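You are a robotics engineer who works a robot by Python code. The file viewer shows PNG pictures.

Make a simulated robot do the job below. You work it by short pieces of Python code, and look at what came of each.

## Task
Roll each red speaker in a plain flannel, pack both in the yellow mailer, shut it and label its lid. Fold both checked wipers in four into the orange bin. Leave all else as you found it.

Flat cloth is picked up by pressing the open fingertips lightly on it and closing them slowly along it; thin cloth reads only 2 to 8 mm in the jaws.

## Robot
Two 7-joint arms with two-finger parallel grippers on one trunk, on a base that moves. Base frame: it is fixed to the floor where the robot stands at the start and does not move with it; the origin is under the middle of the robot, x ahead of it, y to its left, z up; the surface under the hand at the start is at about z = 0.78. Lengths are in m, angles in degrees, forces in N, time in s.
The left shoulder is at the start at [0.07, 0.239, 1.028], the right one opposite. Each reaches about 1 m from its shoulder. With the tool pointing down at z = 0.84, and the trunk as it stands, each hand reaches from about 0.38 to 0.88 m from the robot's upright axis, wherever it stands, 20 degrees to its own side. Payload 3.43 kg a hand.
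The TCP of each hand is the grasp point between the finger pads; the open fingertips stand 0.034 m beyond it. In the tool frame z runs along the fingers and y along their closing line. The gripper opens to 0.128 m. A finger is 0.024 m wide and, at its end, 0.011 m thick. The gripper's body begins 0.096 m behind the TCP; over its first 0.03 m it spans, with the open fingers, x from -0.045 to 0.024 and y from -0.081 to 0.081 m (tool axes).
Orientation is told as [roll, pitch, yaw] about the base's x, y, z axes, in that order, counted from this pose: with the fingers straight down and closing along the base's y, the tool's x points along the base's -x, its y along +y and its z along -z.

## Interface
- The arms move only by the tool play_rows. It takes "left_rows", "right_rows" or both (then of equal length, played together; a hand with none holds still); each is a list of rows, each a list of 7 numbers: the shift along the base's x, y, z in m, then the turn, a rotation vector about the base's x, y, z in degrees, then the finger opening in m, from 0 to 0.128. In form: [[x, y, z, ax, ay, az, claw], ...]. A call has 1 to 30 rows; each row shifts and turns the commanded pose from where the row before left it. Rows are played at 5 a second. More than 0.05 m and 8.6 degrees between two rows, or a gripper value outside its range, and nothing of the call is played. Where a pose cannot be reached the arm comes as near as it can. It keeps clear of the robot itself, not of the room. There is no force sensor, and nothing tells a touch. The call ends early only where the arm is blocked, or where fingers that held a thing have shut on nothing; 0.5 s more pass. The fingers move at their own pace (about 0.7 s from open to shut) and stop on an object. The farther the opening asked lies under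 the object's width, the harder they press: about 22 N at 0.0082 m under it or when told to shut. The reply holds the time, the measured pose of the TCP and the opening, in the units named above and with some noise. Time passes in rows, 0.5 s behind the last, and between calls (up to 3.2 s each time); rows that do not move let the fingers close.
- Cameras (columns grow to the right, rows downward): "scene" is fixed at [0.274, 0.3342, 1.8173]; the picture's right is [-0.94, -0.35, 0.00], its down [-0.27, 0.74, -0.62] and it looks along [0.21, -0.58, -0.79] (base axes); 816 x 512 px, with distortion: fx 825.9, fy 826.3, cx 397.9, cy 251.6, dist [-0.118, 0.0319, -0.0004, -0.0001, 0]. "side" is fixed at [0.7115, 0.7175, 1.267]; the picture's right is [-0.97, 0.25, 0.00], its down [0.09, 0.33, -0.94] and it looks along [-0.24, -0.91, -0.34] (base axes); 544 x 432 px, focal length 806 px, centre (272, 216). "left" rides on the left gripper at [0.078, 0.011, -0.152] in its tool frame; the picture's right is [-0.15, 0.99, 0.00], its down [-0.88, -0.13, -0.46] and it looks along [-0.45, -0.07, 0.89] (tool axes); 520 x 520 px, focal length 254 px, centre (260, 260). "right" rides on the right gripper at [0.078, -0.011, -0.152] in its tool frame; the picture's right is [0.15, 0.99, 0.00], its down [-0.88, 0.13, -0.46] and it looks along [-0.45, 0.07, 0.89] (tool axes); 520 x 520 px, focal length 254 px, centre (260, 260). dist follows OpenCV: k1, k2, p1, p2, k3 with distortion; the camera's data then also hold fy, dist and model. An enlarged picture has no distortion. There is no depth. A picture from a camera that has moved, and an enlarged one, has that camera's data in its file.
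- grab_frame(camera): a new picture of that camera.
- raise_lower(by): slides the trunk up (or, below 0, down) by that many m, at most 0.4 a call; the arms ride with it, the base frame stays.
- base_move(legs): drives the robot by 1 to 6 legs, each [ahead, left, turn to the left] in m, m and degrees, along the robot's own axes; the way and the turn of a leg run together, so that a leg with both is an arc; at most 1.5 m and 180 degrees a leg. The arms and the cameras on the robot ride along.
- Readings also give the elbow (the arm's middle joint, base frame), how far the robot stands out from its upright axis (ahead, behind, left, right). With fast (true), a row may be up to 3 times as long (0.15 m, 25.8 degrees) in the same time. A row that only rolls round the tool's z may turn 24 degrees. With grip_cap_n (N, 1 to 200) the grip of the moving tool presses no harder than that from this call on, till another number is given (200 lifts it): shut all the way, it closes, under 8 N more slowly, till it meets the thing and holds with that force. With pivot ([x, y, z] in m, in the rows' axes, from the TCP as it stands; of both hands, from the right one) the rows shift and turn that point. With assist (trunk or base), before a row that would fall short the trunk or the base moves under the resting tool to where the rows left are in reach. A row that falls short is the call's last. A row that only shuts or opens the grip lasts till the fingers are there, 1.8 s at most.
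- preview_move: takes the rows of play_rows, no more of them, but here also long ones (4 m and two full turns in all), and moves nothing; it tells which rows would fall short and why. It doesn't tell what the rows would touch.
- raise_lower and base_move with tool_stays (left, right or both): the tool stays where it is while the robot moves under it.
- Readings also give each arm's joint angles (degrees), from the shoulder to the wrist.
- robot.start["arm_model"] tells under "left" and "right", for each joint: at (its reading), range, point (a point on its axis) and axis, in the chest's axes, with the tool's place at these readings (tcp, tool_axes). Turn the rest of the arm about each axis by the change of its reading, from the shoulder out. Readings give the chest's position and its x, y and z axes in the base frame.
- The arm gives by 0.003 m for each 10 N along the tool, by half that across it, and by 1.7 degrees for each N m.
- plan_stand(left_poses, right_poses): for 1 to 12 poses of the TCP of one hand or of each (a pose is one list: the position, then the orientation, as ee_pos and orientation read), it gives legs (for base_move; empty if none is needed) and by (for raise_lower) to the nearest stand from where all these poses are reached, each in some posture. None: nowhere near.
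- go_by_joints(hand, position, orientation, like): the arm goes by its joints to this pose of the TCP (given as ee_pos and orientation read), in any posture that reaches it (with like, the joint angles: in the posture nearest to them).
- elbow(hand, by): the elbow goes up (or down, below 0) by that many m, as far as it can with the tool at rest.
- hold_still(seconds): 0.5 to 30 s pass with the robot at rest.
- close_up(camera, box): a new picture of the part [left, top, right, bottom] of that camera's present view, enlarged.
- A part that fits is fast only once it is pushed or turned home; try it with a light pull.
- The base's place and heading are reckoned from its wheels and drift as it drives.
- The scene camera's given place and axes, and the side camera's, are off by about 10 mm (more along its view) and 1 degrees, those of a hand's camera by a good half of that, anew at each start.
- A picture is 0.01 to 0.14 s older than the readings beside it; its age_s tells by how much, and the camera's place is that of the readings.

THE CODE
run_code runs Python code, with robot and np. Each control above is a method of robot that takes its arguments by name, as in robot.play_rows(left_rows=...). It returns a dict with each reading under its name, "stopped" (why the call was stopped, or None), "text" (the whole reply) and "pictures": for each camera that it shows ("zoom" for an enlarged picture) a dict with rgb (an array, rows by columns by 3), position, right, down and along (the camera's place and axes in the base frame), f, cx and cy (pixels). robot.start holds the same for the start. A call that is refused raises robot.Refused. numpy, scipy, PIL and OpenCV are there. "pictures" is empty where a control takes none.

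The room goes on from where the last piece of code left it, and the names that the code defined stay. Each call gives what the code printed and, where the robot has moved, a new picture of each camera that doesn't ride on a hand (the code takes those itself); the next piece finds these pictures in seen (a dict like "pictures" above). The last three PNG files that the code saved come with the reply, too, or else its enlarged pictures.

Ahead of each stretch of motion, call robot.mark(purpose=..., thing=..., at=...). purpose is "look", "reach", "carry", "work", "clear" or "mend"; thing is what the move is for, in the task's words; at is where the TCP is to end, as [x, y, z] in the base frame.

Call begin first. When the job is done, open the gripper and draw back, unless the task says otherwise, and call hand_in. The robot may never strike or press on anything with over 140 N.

Request:
begin()

```text
The code runs in /workdir/runs/start0.
t: 0.0
left_ee_pos: [0.6376, -0.0537, 0.9713]
left_orientation: [0.0, 0.1, 0.1]
left_grip_width: 0.128
left_joint angles: [108.1, 5.1, -90.3, 71.8, 106.7, -96.6, 67.7]
left_elbow: [0.478, 0.245, 1.161]
right_ee_pos: [0.3509, -0.4878, 0.9855]
right_orientation: [0.1, 0.0, 0.0]
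right_grip_width: 0.128
right_joint angles: [19.8, 109.0, 1.0, 125.0, -62.9, 96.5, -146.6]
right_elbow: [0.053, -0.644, 1.17]
trunk travel left (down, up): [-0.508, 0.432]
robot x, y, heading: [0.0004, 0.0008, 0.1]
stands out: [0.69, 0.3, 0.31, 0.73]
chest position: [0.0033, -0.0022, 1.0273]
chest axes: [[1.0, 0.0001, -0.0032], [-0.0001, 1.0, 0.0021], [0.0032, -0.0021, 1.0]]
at 0 s; pictures: scene, side
```

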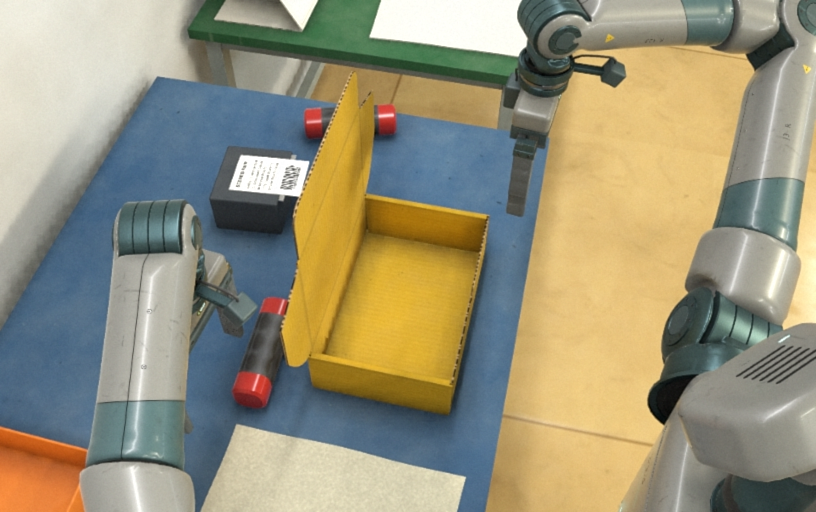

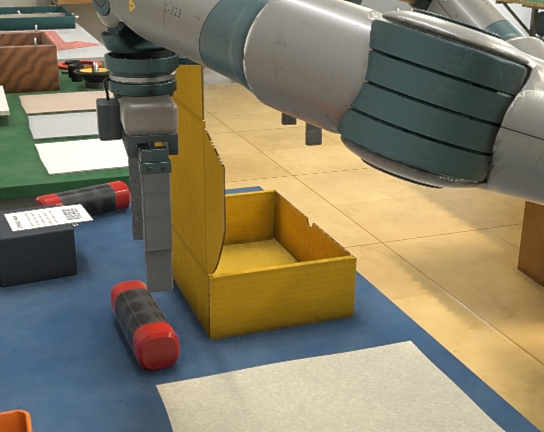

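```python
import numpy as np, cv2, json
from PIL import Image
print(robot.start.keys())
for k,v in robot.start.items():
    if k not in('pictures',): print(k, v)
for c,p in robot.start['pictures'].items():
    print(c,{k:v for k,v in p.items() if k!='rgb'})
def save(p,name,s=1):
    im=Image.fromarray(p['rgb'] if isinstance(p,dict) else p)
    if s!=1: im=im.resize((int(im.width*s),int(im.height*s)),Image.LANCZOS)
    im.save(name)
L=robot.grab_frame(camera='left'); R=robot.grab_frame(camera='right')
print(L['text'])
for r in (L,R):
    for c,p in r['pictures'].items():
        print(c,{k:v for k,v in p.items() if k!='rgb'})
        save(p,c+'.png',2)
```

```text
dict_keys(['stopped', 'text', 't', 'left_ee_pos', 'left_orientation', 'left_grip_width', 'left_joint angles', 'left_elbow', 'right_ee_pos', 'right_orientation', 'right_grip_width', 'right_joint angles', 'right_elbow', 'trunk travel left (down, up)', 'robot x, y, heading', 'stands out', 'chest position', 'chest axes', 'pictures', 'arm_model'])
stopped None
text t: 0.0
left_ee_pos: [0.6376, -0.0537, 0.9713]
left_orientation: [0.0, 0.1, 0.1]
left_grip_width: 0.128
left_joint angles: [108.1, 5.1, -90.3, 71.8, 106.7, -96.6, 67.7]
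left_elbow: [0.478, 0.245, 1.161]
right_ee_pos: [0.3509, -0.4878, 0.9855]
right_orientation: [0.1, 0.0, 0.0]
right_grip_width: 0.128
right_joint angles: [19.8, 109.0, 1.0, 125.0, -62.9, 96.5, -146.6]
right_elbow: [0.053, -0.644, 1.17]
trunk travel left (down, up): [-0.508, 0.432]
robot x, y, heading: [0.0004, 0.0008, 0.1]
stands out: [0.69, 0.3, 0.31, 0.73]
chest position: [0.0033, -0.0022, 1.0273]
chest axes: [[1.0, 0.0001, -0.0032], [-0.0001, 1.0, 0.0021], [0.0032, -0.0021, 1.0]]
t 0.0
left_ee_pos [0.6376, -0.0537, 0.9713]
left_orientation [0.0, 0.1, 0.1]
left_grip_width 0.128
left_joint angles [108.1, 5.1, -90.3, 71.8, 106.7, -96.6, 67.7]
left_elbow [0.478, 0.245, 1.161]
right_ee_pos [0.3509, -0.4878, 0.9855]
right_orientation [0.1, 0.0, 0.0]
right_grip_width 0.128
right_joint angles [19.8, 109.0, 1.0, 125.0, -62.9, 96.5, -146.6]
right_elbow [0.053, -0.644, 1.17]
trunk travel left (down, up) [-0.508, 0.432]
robot x, y, heading [0.0004, 0.0008, 0.1]
stands out [0.69, 0.3, 0.31, 0.73]
chest position [0.0033, -0.0022, 1.0273]
chest axes [[1.0, 0.0001, -0.0032], [-0.0001, 1.0, 0.0021], [0.0032, -0.0021, 1.0]]
arm_model {'left': {'at': [108.1, 5.08, -90.33, 71.79, 106.71, -96.64, 67.71], 'range': [[-66.0, 170.0], [-23.0, 147.0], [-147.0, 147.0], [2.0, 144.0], [-164.0, 164.0], [-115.0, 115.0], [-172.0, 172.0]], 'point': [[0.0667, 0.1654, 0.0002], [0.0667, 0.2416, 0.0001], [0.1882, 0.2531, 0.0402], [0.4746, 0.2473, 0.1347], [0.5437, 0.1613, 0.1571], [0.63, -0.0489, 0.1847], [0.6303, -0.049, 0.1297]], 'axis': [[0.0, -1.0, 0.0021], [-0.3137, 0.002, 0.9495], [-0.9458, -0.0892, -0.3123], [0.3132, 0.0038, -0.9497], [-0.3772, 0.9182, -0.1208], [-0.9248, -0.3804, -0.0037], [-0.0054, 0.0033, 1.0]], 'slides': [False, False, False, False, False, False, False], 'tcp': [0.6313, -0.0496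, -0.0513], 'tool_axes': [[-1.0, -0.0012, -0.0054], [-0.0012, 1.0, -0.0033], [0.0054, -0.0033, -1.0]]}, 'right': {'at': [19.83, 108.97, 1.04, 124.98, -62.94, 96.53, -146.61], 'range': [[-66.0, 170.0], [-23.0, 147.0], [-147.0, 147.0], [2.0, 144.0], [-164.0, 164.0], [-115.0, 115.0], [-172.0, 172.0]], 'point': [[0.0667, -0.1611, 0.0009], [0.0667, -0.2373, 0.0011], [0.0524, -0.3587, 0.0406], [0.0495, -0.6419, 0.1445], [0.1532, -0.6081, 0.172], [0.3429, -0.4829, 0.1989], [0.3433, -0.4831, 0.1439]], 'axis': [[0.0, -1.0, 0.0021], [-0.9396, -0.0007, -0.3422], [-0.1113, -0.945, 0.3075], [-0.3406, 0.3269, 0.8816], [0.8288, 0.5472, 0.1173], [-0.5504, 0.8349, -0.0062], [0.0064, -0.0032, -1.0]], 'slides': [False, False, False, False, False, False, False], 'tcp': [0.3444, -0.4836, -0.0371], 'tool_axes': [[-1.0, 0.0, -0.0064], [0.0, 1.0, -0.0032], [0.0064, -0.0032, -1.0]]}}
scene {'position': array([0.274 , 0.3342, 1.8173]), 'right': array([-0.9384, -0.3455,  0.    ]), 'down': array([-0.2715,  0.7372, -0.6187]), 'along': array([ 0.2138, -0.5806, -0.7856]), 'f': 825.9, 'cx': 397.9, 'cy': 251.6, 'fy': 826.3, 'dist': array([-1.18e-01,  3.19e-02, -4.00e-04, -1.00e-04,  0.00e+00]), 'model': 'radial', 'age_s': 0.045}
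right {'position': array([ 0.2727, -0.4993,  1.1382]), 'right': array([-0.1453,  0.9894,  0.002 ]), 'down': array([0.8814, 0.1285, 0.4547]), 'along': array([ 0.4496,  0.0677, -0.8907]), 'f': 254.2, 'cx': 260.0, 'cy': 260.0, 'age_s': 0.036}
left {'position': array([ 0.5597, -0.0415,  1.1244]), 'right': array([0.1463, 0.9892, 0.0014]), 'down': array([ 0.8816, -0.1311,  0.4533]), 'along': array([ 0.4486, -0.0651, -0.8914]), 'f': 254.2, 'cx': 260.0, 'cy': 260.0, 'age_s': 0.044}
side {'position': array([0.7115, 0.7175, 1.267 ]), 'right': array([-0.967 ,  0.2548,  0.    ]), 'down': array([ 0.0859,  0.3258, -0.9415]), 'along': array([-0.2399, -0.9105, -0.3369]), 'f': 806.1, 'cx': 272.0, 'cy': 216.0, 'age_s': 0.014}
taken
left {'position': array([ 0.5597, -0.0415,  1.1244]), 'right': array([0.1463, 0.9892, 0.0014]), 'down': array([ 0.8816, -0.1311,  0.4533]), 'along': array([ 0.4486, -0.0651, -0.8914]), 'f': 254.2, 'cx': 260.0, 'cy': 260.0, 'age_s': 0.044}
right {'position': array([ 0.2727, -0.4993,  1.1382]), 'right': array([-0.1453,  0.9894,  0.002 ]), 'down': array([0.8814, 0.1285, 0.4547]), 'along': array([ 0.4496,  0.0677, -0.8907]), 'f': 254.2, 'cx': 260.0, 'cy': 260.0, 'age_s': 0.036}
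at 0 s; pictures: left.png, right.png
```

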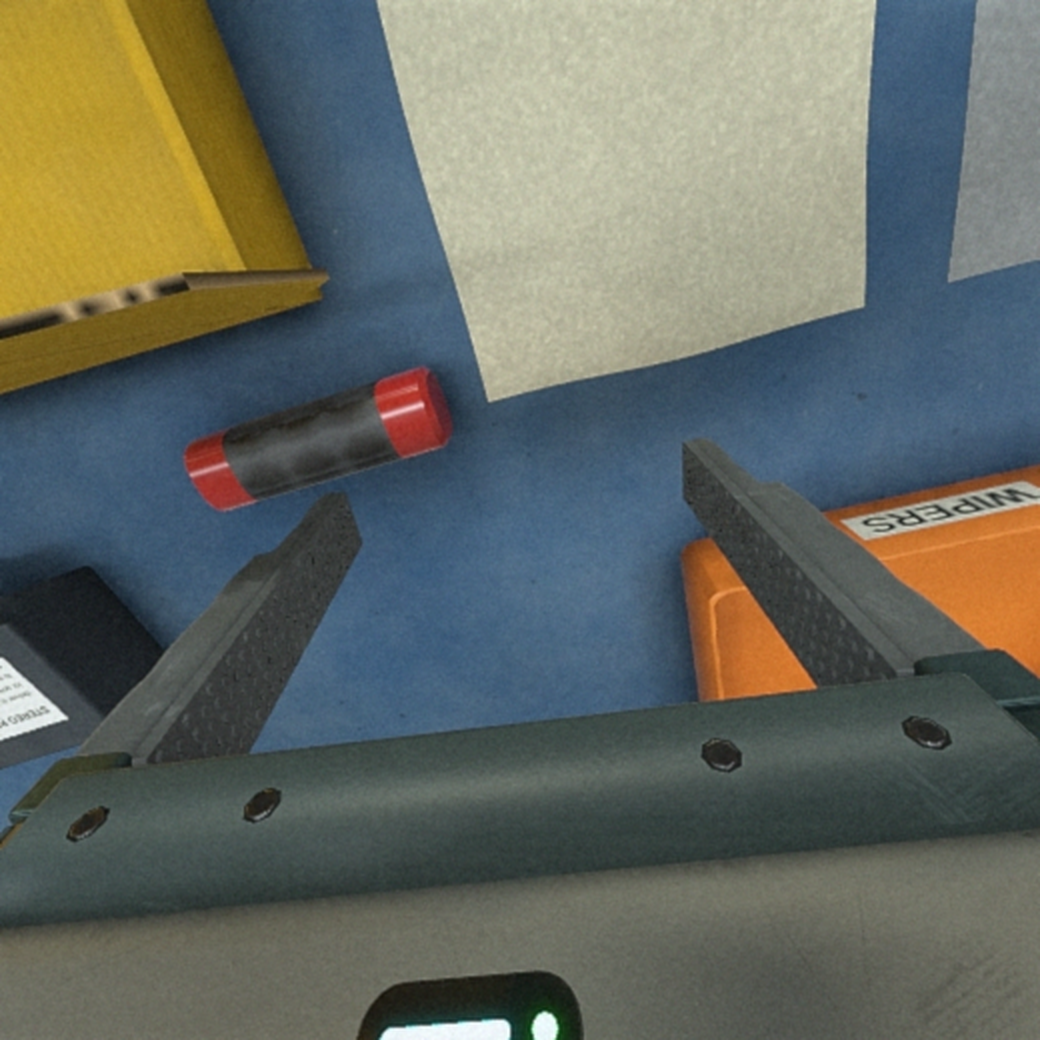

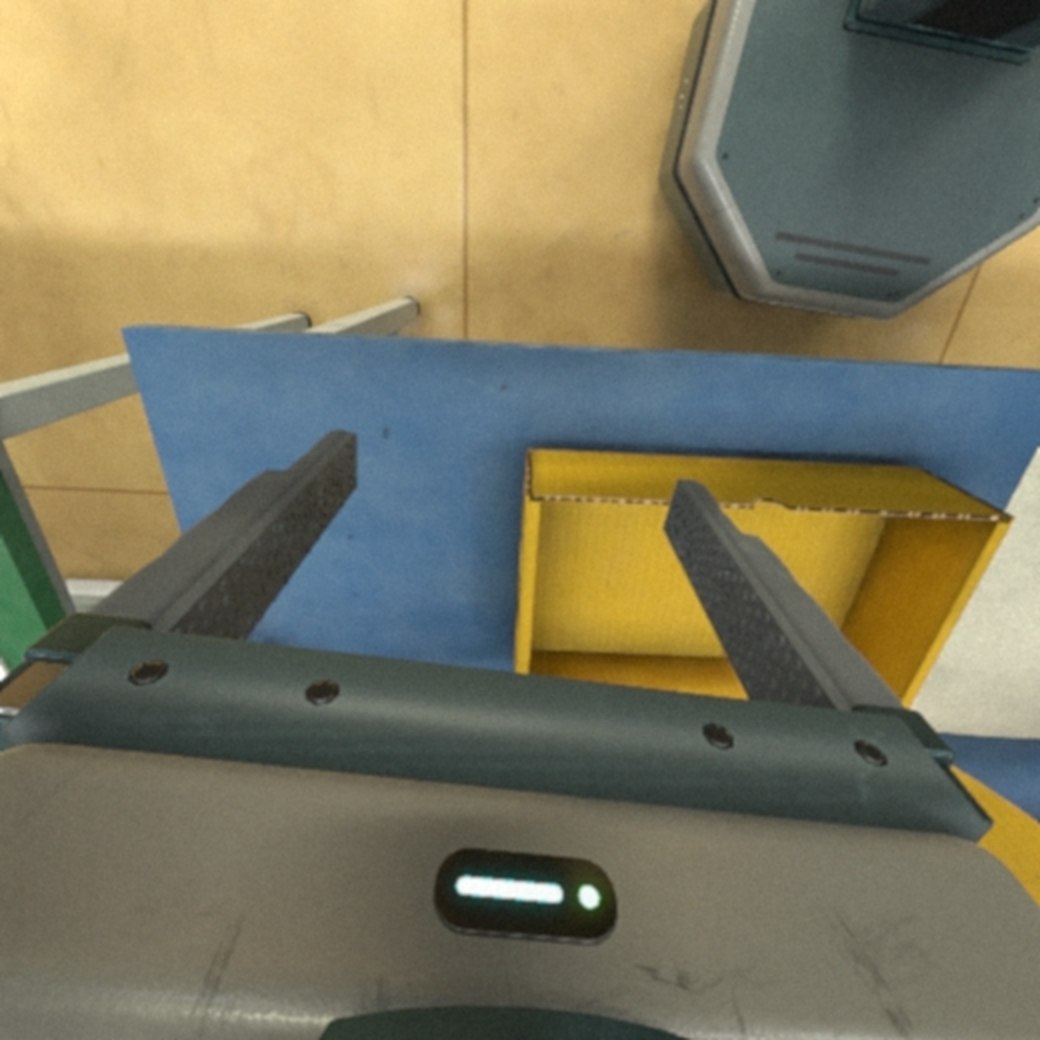

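```python
def ray(p,u,v):
    if 'dist' in p and p['dist'] is not None:
        K=np.array([[p['f'],0,p['cx']],[0,p.get('fy',p['f']),p['cy']],[0,0,1.]])
        x,y=cv2.undistortPoints(np.array([[[u,v]]],float),K,np.array(p['dist'],float))[0,0]
    else:
        x=(u-p['cx'])/p['f']; y=(v-p['cy'])/p.get('fy',p['f'])
    d=x*np.array(p['right'])+y*np.array(p['down'])+np.array(p['along'])
    return np.array(p['position'],float),d/np.linalg.norm(d)
def onz(p,u,v,z=0.78):
    o,d=ray(p,u,v); return o+d*(z-o[2])/d[2]
def proj(p,P):
    P=np.atleast_2d(np.array(P,float))-np.array(p['position'])
    x=P@np.array(p['right']);y=P@np.array(p['down']);z=P@np.array(p['along'])
    x=x/z;y=y/z
    if 'dist' in p and p['dist'] is not None:
        k1,k2,p1,p2,k3=p['dist'];r2=x*x+y*y;c=1+k1*r2+k2*r2*r2+k3*r2**3
        x,y=x*c+2*p1*x*y+p2*(r2+2*x*x),y*c+p1*(r2+2*y*y)+2*p2*x*y
    return np.stack([p['cx']+p['f']*x,p['cy']+p.get('fy',p['f'])*y],1)
def tri(obs):
    A=np.zeros((3,3));b=np.zeros(3);rs=[]
    for p,u,v in obs:
        o,d=ray(p,u,v);M=np.eye(3)-np.outer(d,d);A+=M;b+=M@o;rs.append((o,M))
    X=np.linalg.solve(A,b)
    return X,[round(float(np.linalg.norm(M@(X-o))),4) for o,M in rs]
np.set_printoptions(precision=4,suppress=True,linewidth=150)
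S0=robot.start['pictures']['scene'];D0=robot.start['pictures']['side'];L0=L['pictures']['left'];R0=R['pictures']['right']
def zoom(cam,box,name=None):
    r=robot.close_up(camera=cam,box=box);p=r['pictures']['zoom']
    if name: save(p,name)
    return p
Z1=zoom('scene',[250,50,530,430],'z1.png');print(Z1['rgb'].shape,{k:v for k,v in Z1.items() if k!='rgb'})
Z2=zoom('side',[130,50,400,380],'z2.png');print(Z2['rgb'].shape)
Z3=zoom('scene',[190,120,330,250],'z3.png');print(Z3['rgb'].shape)
```

```text
(510, 816, 3) {'position': array([0.274 , 0.3342, 1.8173]), 'right': array([-0.9384, -0.3455,  0.    ]), 'down': array([-0.2715,  0.7372, -0.6187]), 'along': array([ 0.2138, -0.5806, -0.7856]), 'f': 1097.9, 'cx': 418.6, 'cy': 270.6, 'age_s': 0.045}
(432, 544, 3)
(510, 816, 3)
at 0 s; pictures: z1.png, z2.png, z3.png
```

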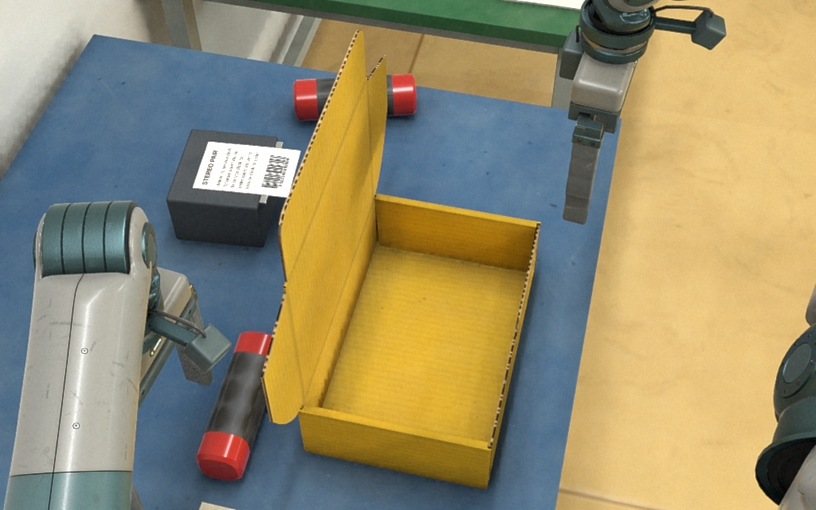

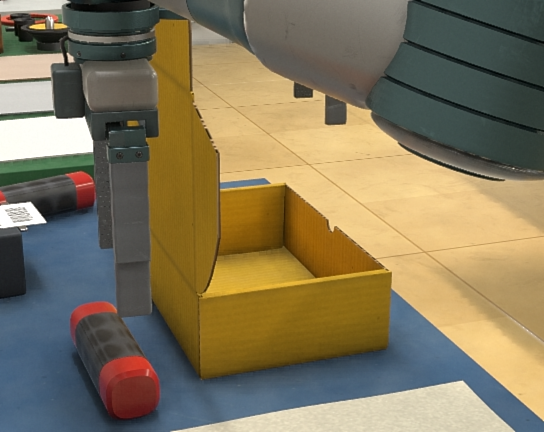

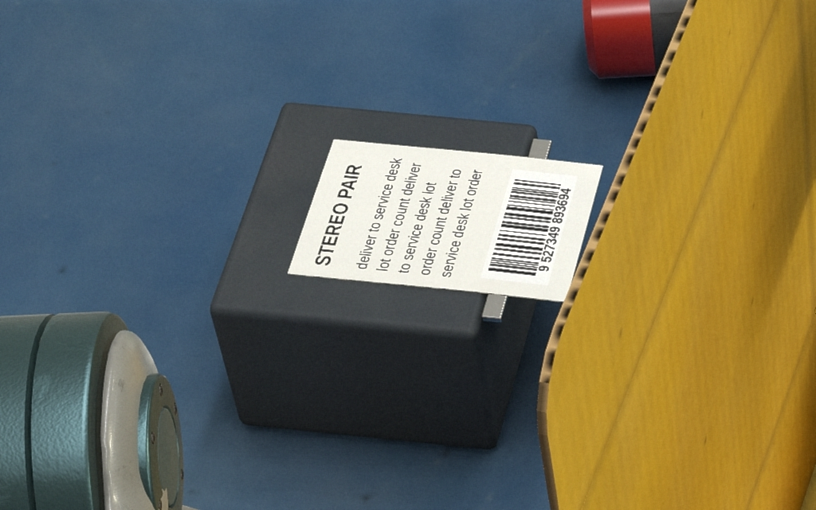

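```python
Z1=zoom('scene',[270,60,400,220],'z1.png')
Z2=zoom('scene',[260,230,400,400],'z2.png')
Z3=zoom('side',[150,50,290,220],'z3.png')
```

```text
at 0 s; pictures: z1.png, z2.png, z3.png
```

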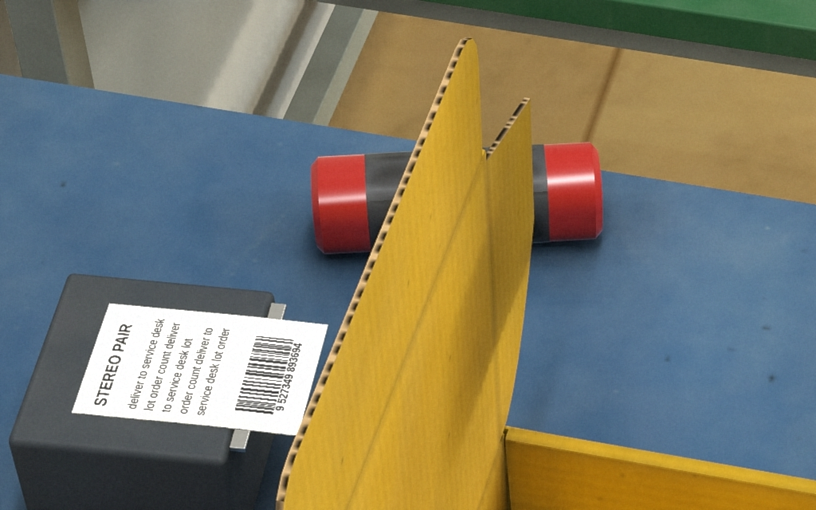

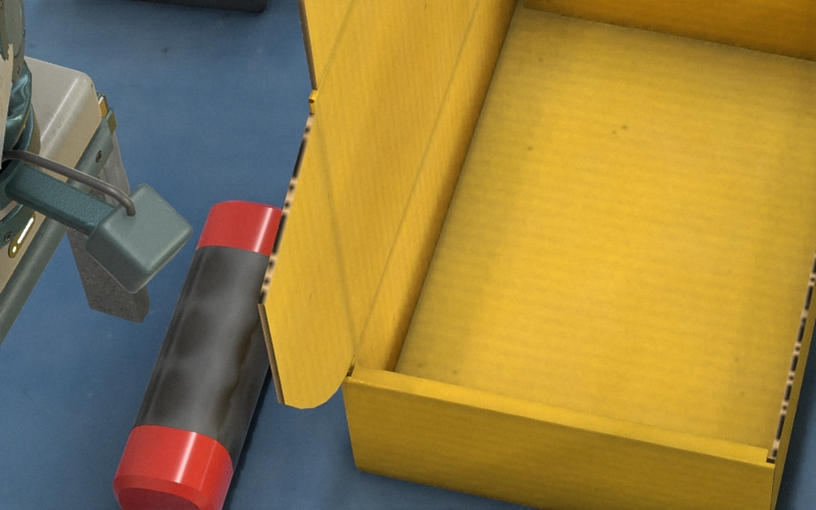

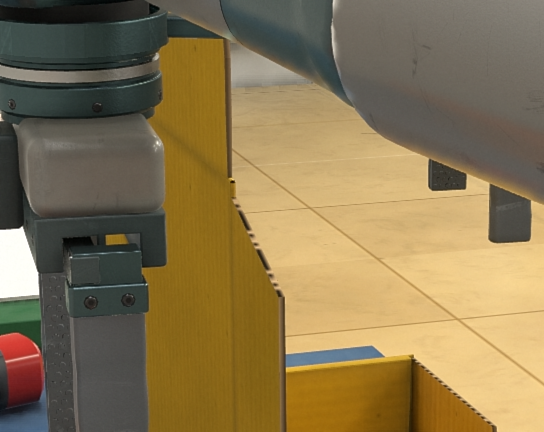

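```python
Z4=zoom('side',[150,170,380,350],'z1.png')
Z5=zoom('side',[0,0,200,240],'z2.png')
Z6=zoom('left',[0,0,240,240],'z3.png')
```

```text
at 0 s; pictures: z1.png, z2.png, z3.png
```

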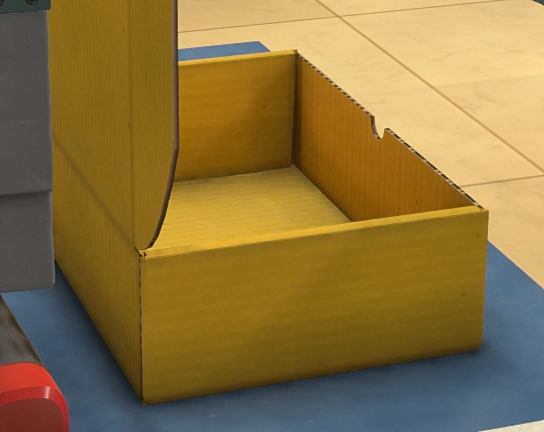

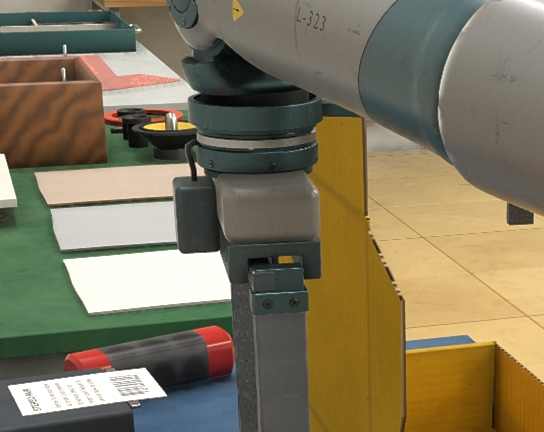

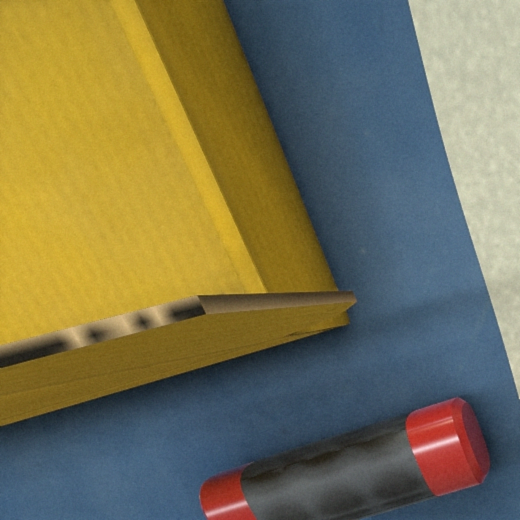

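```python
save(S0,'s0.png',2);save(D0,'d0.png',2)
print('top rear-left',tri([(S0,309.5,354),(D0,210.5,277)]))
print('top front-left',tri([(S0,454,383),(D0,356,257),(R0,1010/2,518/2)]))
print('top front-right',tri([(S0,489,215),(D0,275,190),(R0,530/2,497/2)]))
print('bot front-left',tri([(S0,449,413),(D0,353,316)]))
print('bot rear-left',tri([(S0,313,387),(D0,212,338)]))
print('cloth corner',tri([(S0,237,425),(D0,156,385),(L0,490/2,401/2)]))
print('cloth corner',tri([(S0,465,477),(D0,411,341)]))
for n,(u,v) in dict(c1=(490,401),c2=(864,306),top1=(378,0),top2=(876,0),g1=(948,282),g2=(977,0),g3=(1040,260)).items(): print(n,onz(L0,u/2,v/2,0.78))
for n,(u,v) in dict(t1=(157,76),t2=(549,136),t3=(486,511),t4=(0,330),c1=(237,425),c2=(465,477)).items(): print(n,onz(S0,u,v,0.78))
print(onz(R0,122/2,327/2),onz(R0,1040/2,370/2))
```

```text
top rear-left (array([ 0.568 , -0.1492,  0.8827]), [0.0106, 0.0106])
top front-left (array([ 0.3726, -0.1842,  0.868 ]), [0.0157, 0.0101, 0.007])
top front-right (array([ 0.4044, -0.4735,  0.871 ]), [0.0218, 0.0113, 0.0115])
bot front-left (array([ 0.3791, -0.173 ,  0.7957]), [0.0119, 0.0119])
bot rear-left (array([ 0.5685, -0.1438,  0.804 ]), [0.0097, 0.0097])
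cloth corner (array([ 0.6431, -0.067 ,  0.7928]), [0.0118, 0.0058, 0.0078])
cloth corner (array([ 0.3318, -0.0933,  0.7937]), [0.0106, 0.0106])
c1 [ 0.6404 -0.0735  0.78  ]
c2 [0.6159 0.1685 0.78  ]
top1 [ 0.4342 -0.0942  0.78  ]
top2 [0.4705 0.1522 0.78  ]
g1 [0.6094 0.2175 0.78  ]
g2 [0.4779 0.2023 0.78  ]
g3 [0.6049 0.2697 0.78  ]
t1 [ 1.1492 -0.6795  0.78  ]
t2 [ 0.3917 -0.7765  0.78  ]
t3 [ 0.3014 -0.0706  0.78  ]
t4 [ 1.0738 -0.0794  0.78  ]
c1 [ 0.6597 -0.069   0.78  ]
c2 [ 0.3413 -0.1061  0.78  ]
[ 0.3496 -0.7535  0.78  ] [ 0.287  -0.1345  0.78  ]
at 0 s; pictures: s0.png, d0.png
```

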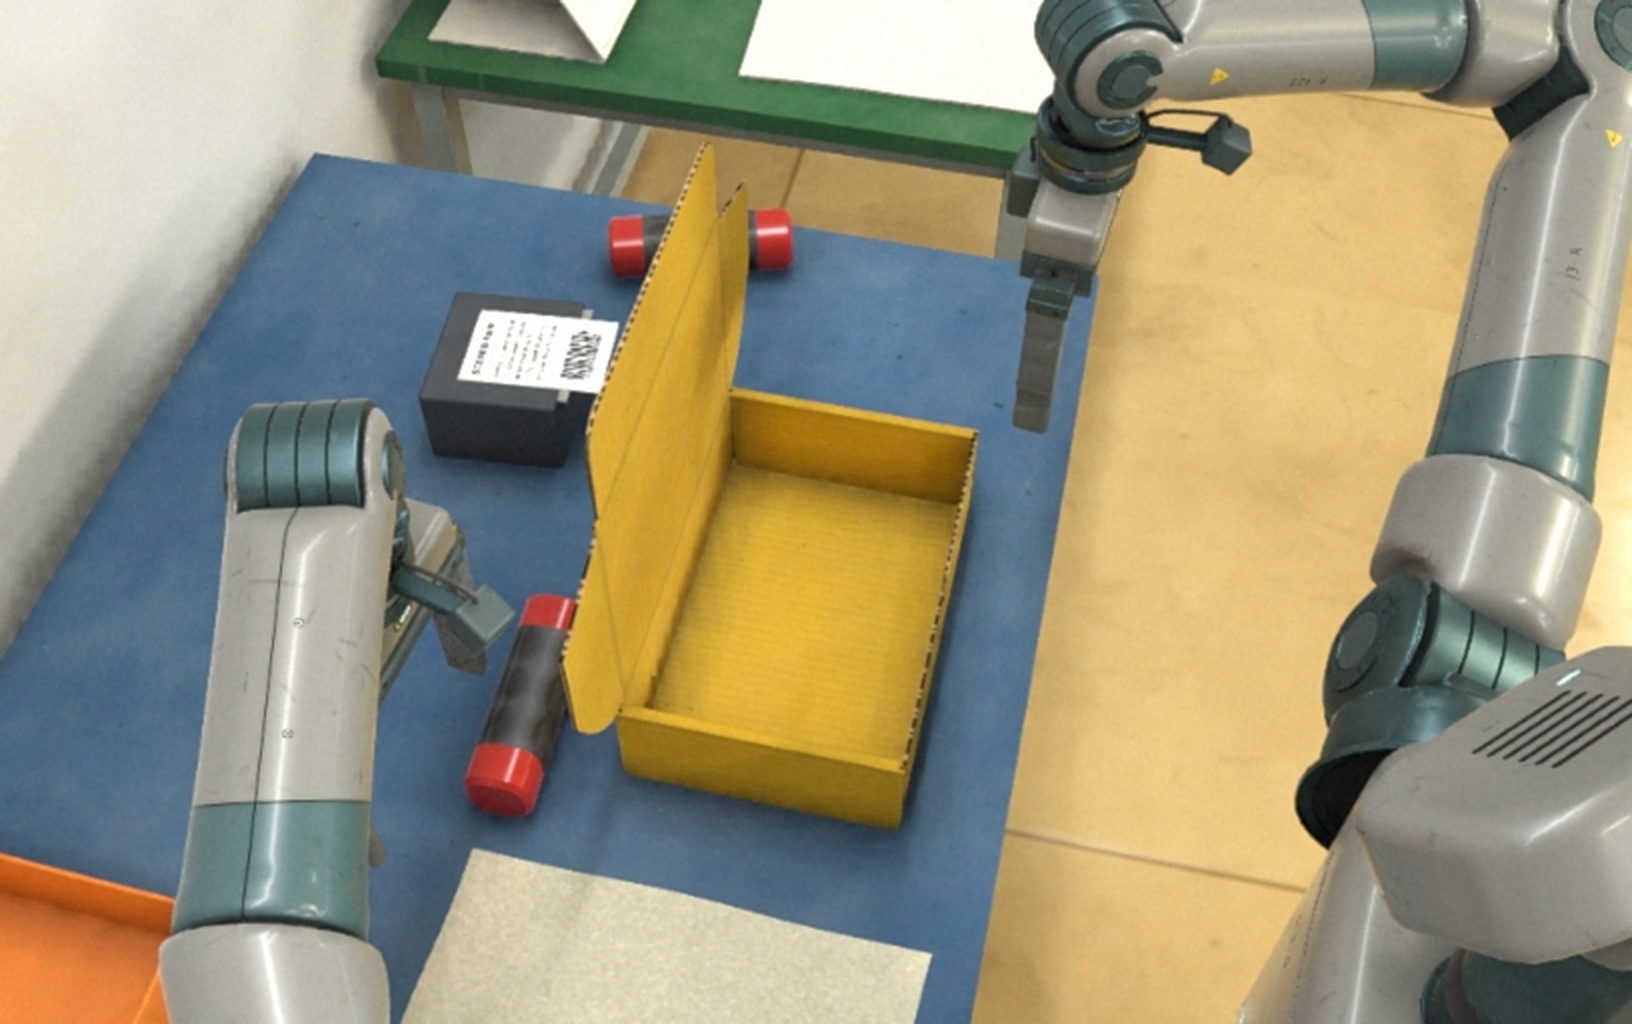

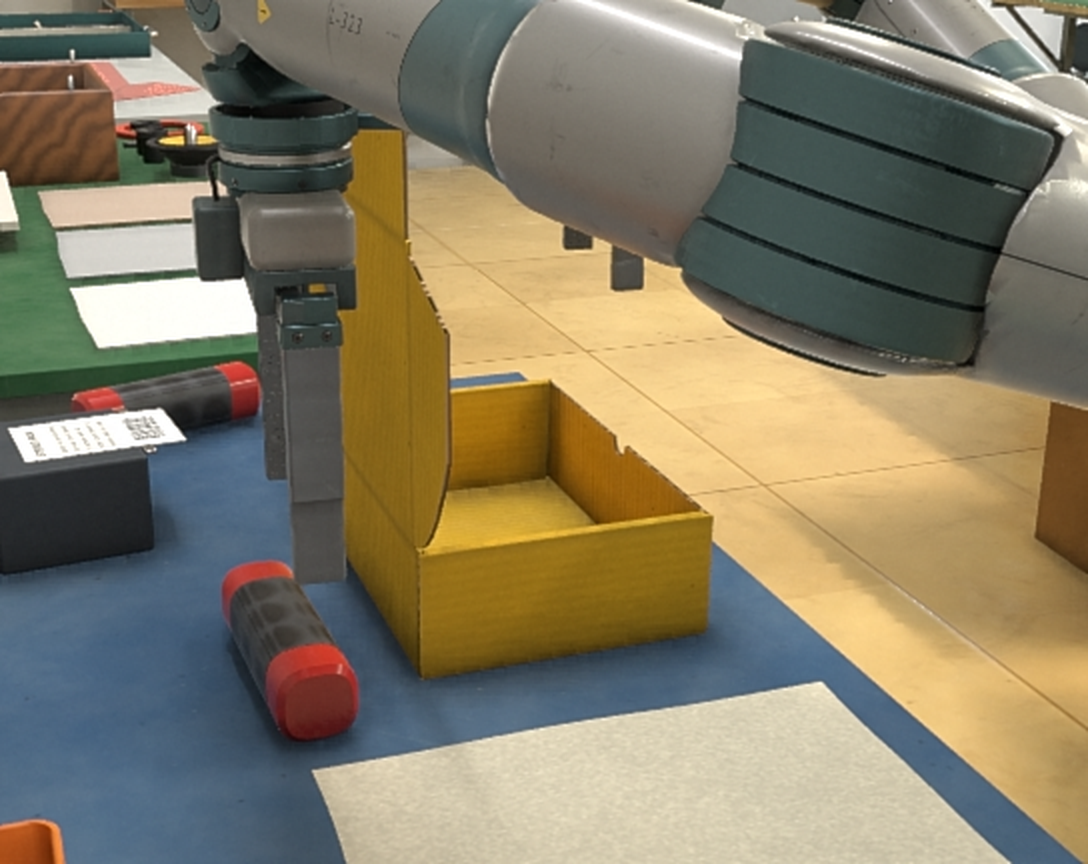

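```python
from PIL import ImageDraw
def grid(p,name,step=50,s=1,pts=None):
    im=Image.fromarray(p['rgb']).convert('RGB')
    if s!=1: im=im.resize((int(im.width*s),int(im.height*s)),Image.LANCZOS)
    d=ImageDraw.Draw(im)
    if step:
        for x in range(0,p['rgb'].shape[1],step):
            d.line([(x*s,0),(x*s,6)],fill=(255,0,255));d.text((x*s+2,6),str(x),fill=(255,0,255))
        for y in range(0,p['rgb'].shape[0],step):
            d.line([(0,y*s),(6,y*s)],fill=(255,0,255));d.text((8,y*s-4),str(y),fill=(255,0,255))
    if pts is not None:
        for u,v in pts:
            u=(u+.5)*s;v=(v+.5)*s
            d.line([(u-5,v),(u+5,v)],fill=(0,255,0));d.line([(u,v-5),(u,v+5)],fill=(0,255,0))
    im.save(name)
from scipy.spatial.transform import Rotation as Rot
RT0=np.diag([-1.,1,-1])
def Rof(o): return Rot.from_euler('xyz',o,degrees=True).as_matrix()@RT0
def oof(Rm): return Rot.from_matrix(Rm@RT0).as_euler('xyz',degrees=True)
def tips(st,h):
    p=np.array(st[h+'_ee_pos']);Rm=Rof(st[h+'_orientation']);w=st[h+'_grip_width']/2
    return {(sx,sy,o):p+Rm@np.array([sx*.012,sy*(w+o*.011),.034]) for sx in(-1,1) for sy in(-1,1) for o in(0,1)}
st0=robot.start
ZA=zoom('scene',[440,150,580,240]);grid(ZA,'z1.png',pts=proj(ZA,list(tips(st0,'right').values())))
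ZB=zoom('side',[250,90,370,190]);grid(ZB,'z2.png',s=1.5,pts=proj(ZB,list(tips(st0,'right').values())))
ZC=zoom('side',[100,210,240,320]);grid(ZC,'z3.png',s=1.5,pts=proj(ZC,list(tips(st0,'left').values())))
```

```text
at 0 s; pictures: z1.png, z2.png, z3.png
```

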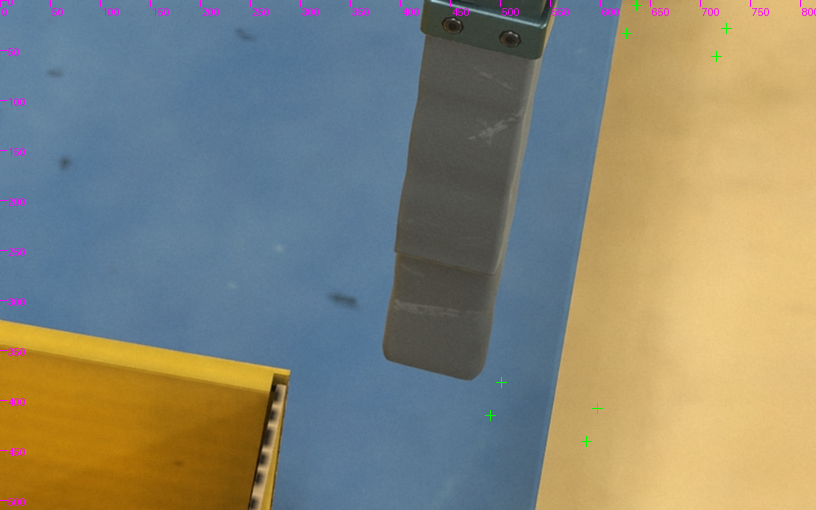

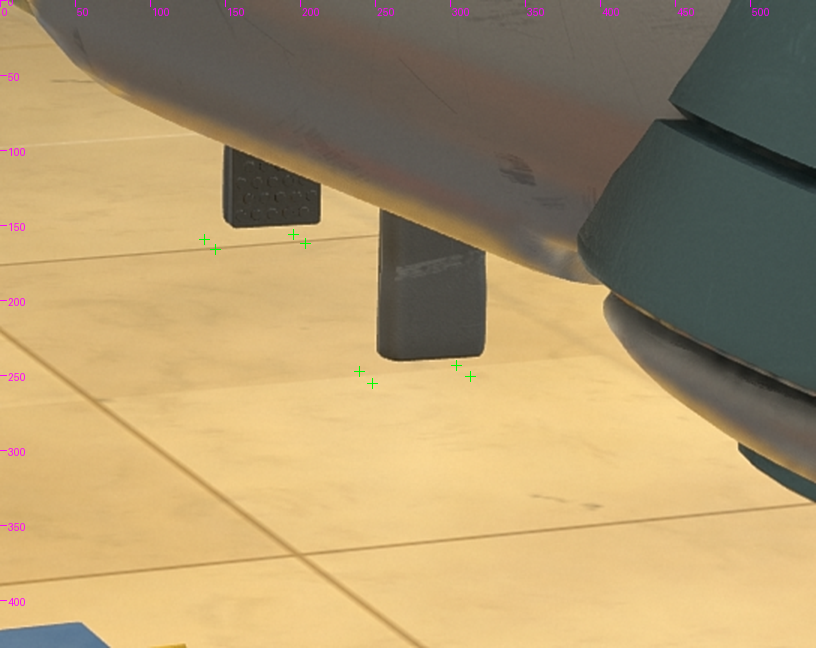

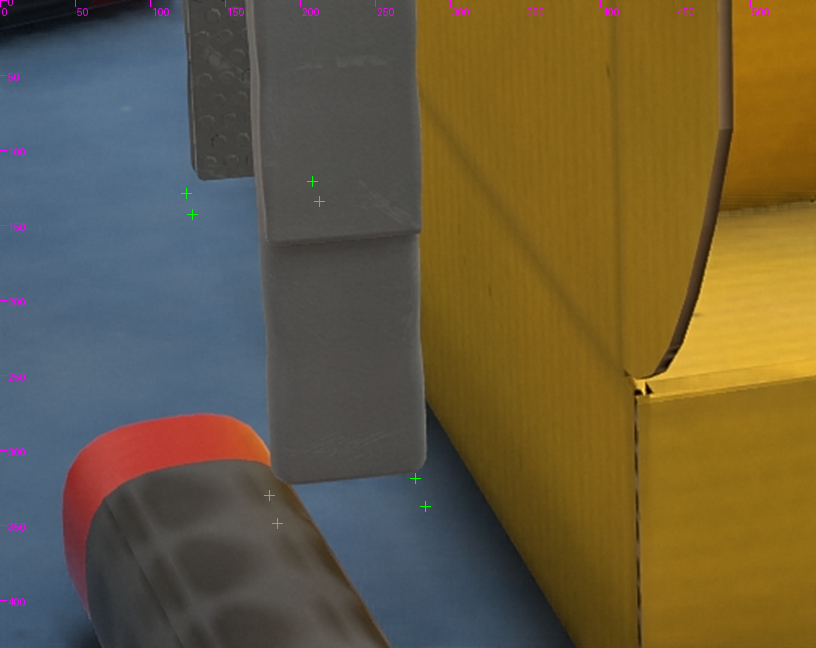

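```python
ZD=zoom('scene',[220,330,480,500]);grid(ZD,'z1.png',s=1.5)
ZE=zoom('scene',[340,110,570,260]);grid(ZE,'z2.png',s=1.5)
ZF=zoom('side',[140,250,430,400]);grid(ZF,'z3.png',s=2)
```

```text
at 0 s; pictures: z1.png, z2.png, z3.png
```

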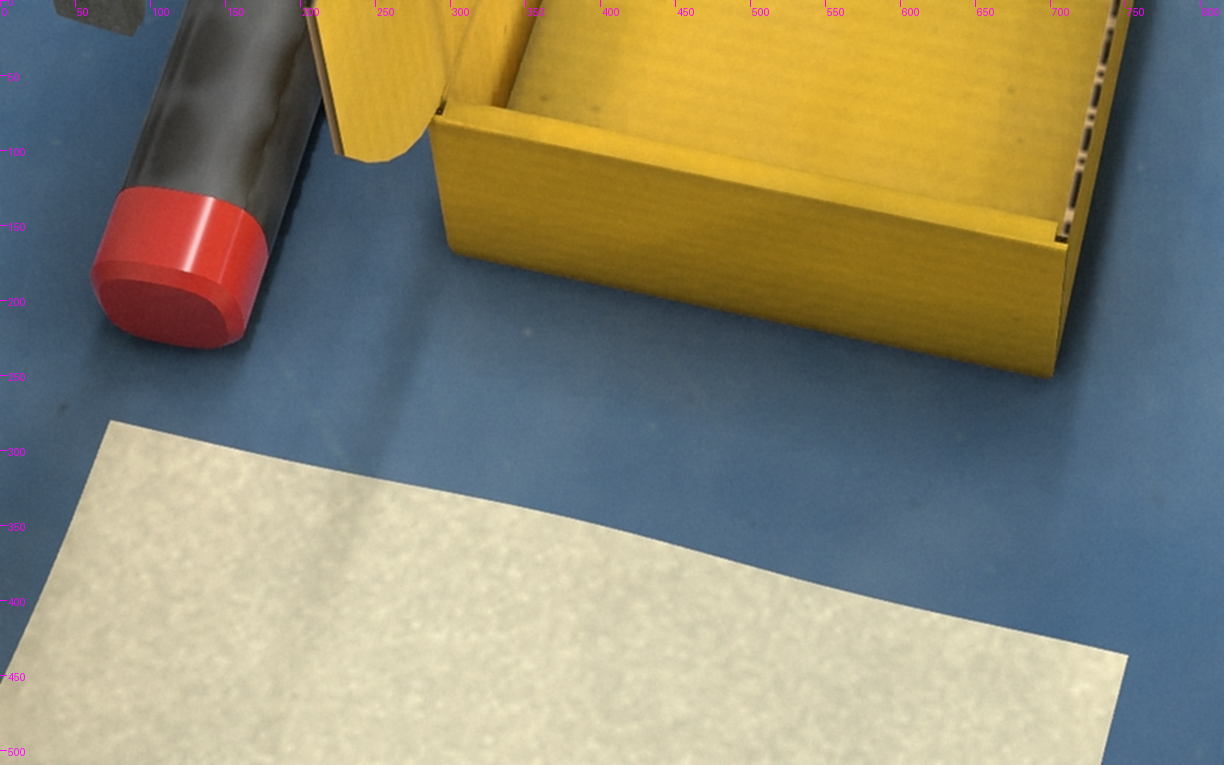

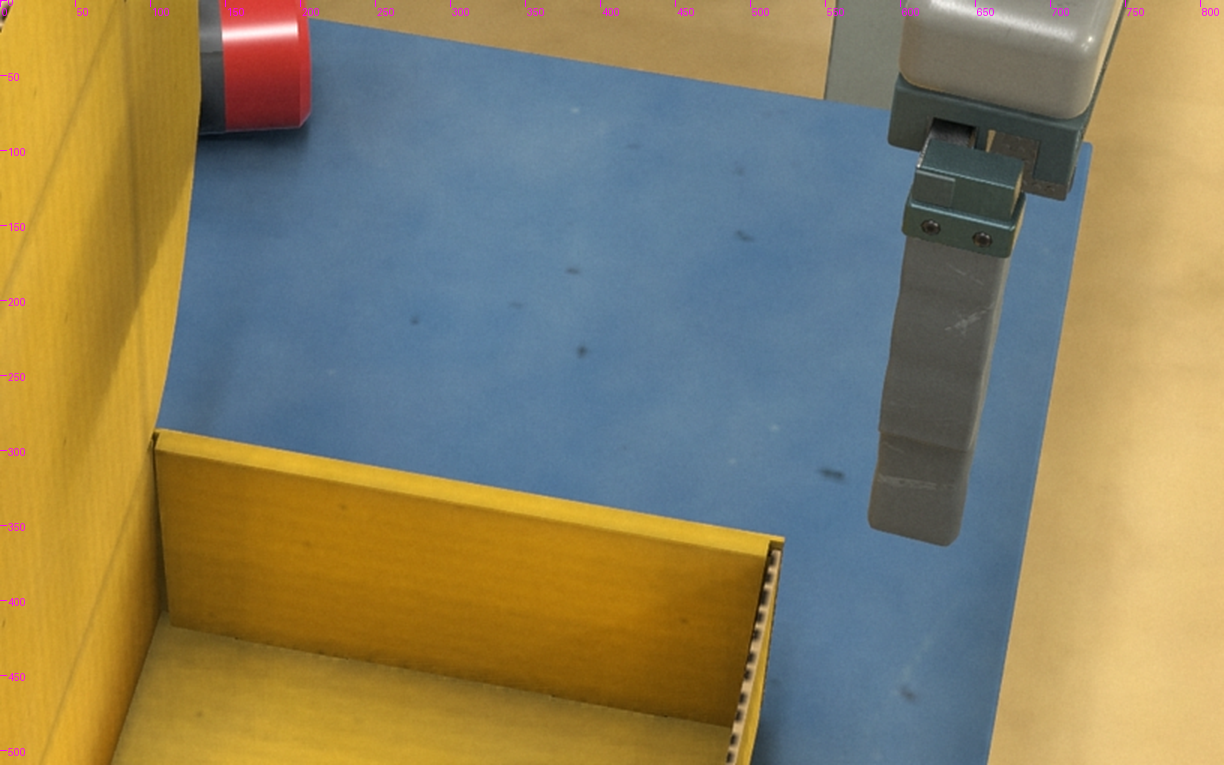

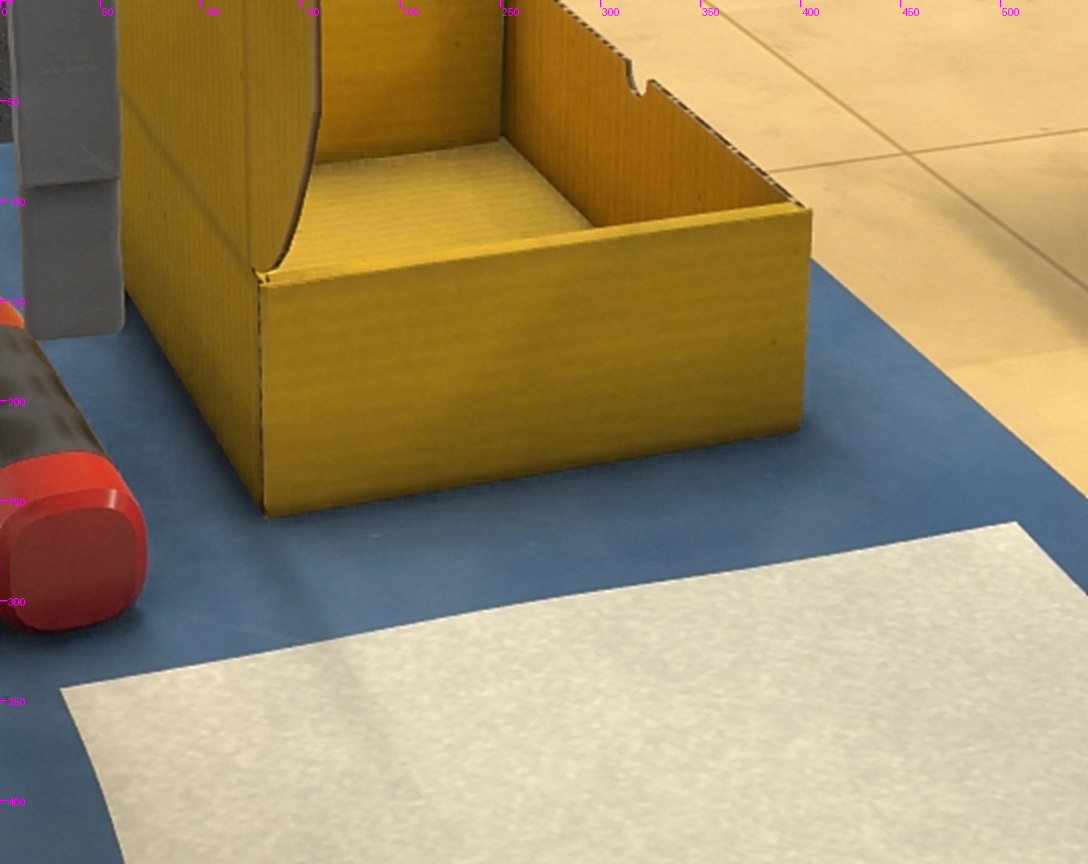

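```python
ZG=zoom('right',[40,130,300,390]);grid(ZG,'z1.png',s=2,pts=proj(ZG,list(tips(st0,'right').values())))
ZH=zoom('right',[280,130,520,370]);grid(ZH,'z2.png',s=2,pts=proj(ZH,list(tips(st0,'right').values())))
ZI=zoom('left',[140,90,400,350]);grid(ZI,'z3.png',s=2,pts=proj(ZI,list(tips(st0,'left').values())))
```

```text
at 0 s; pictures: z1.png, z2.png, z3.png
```

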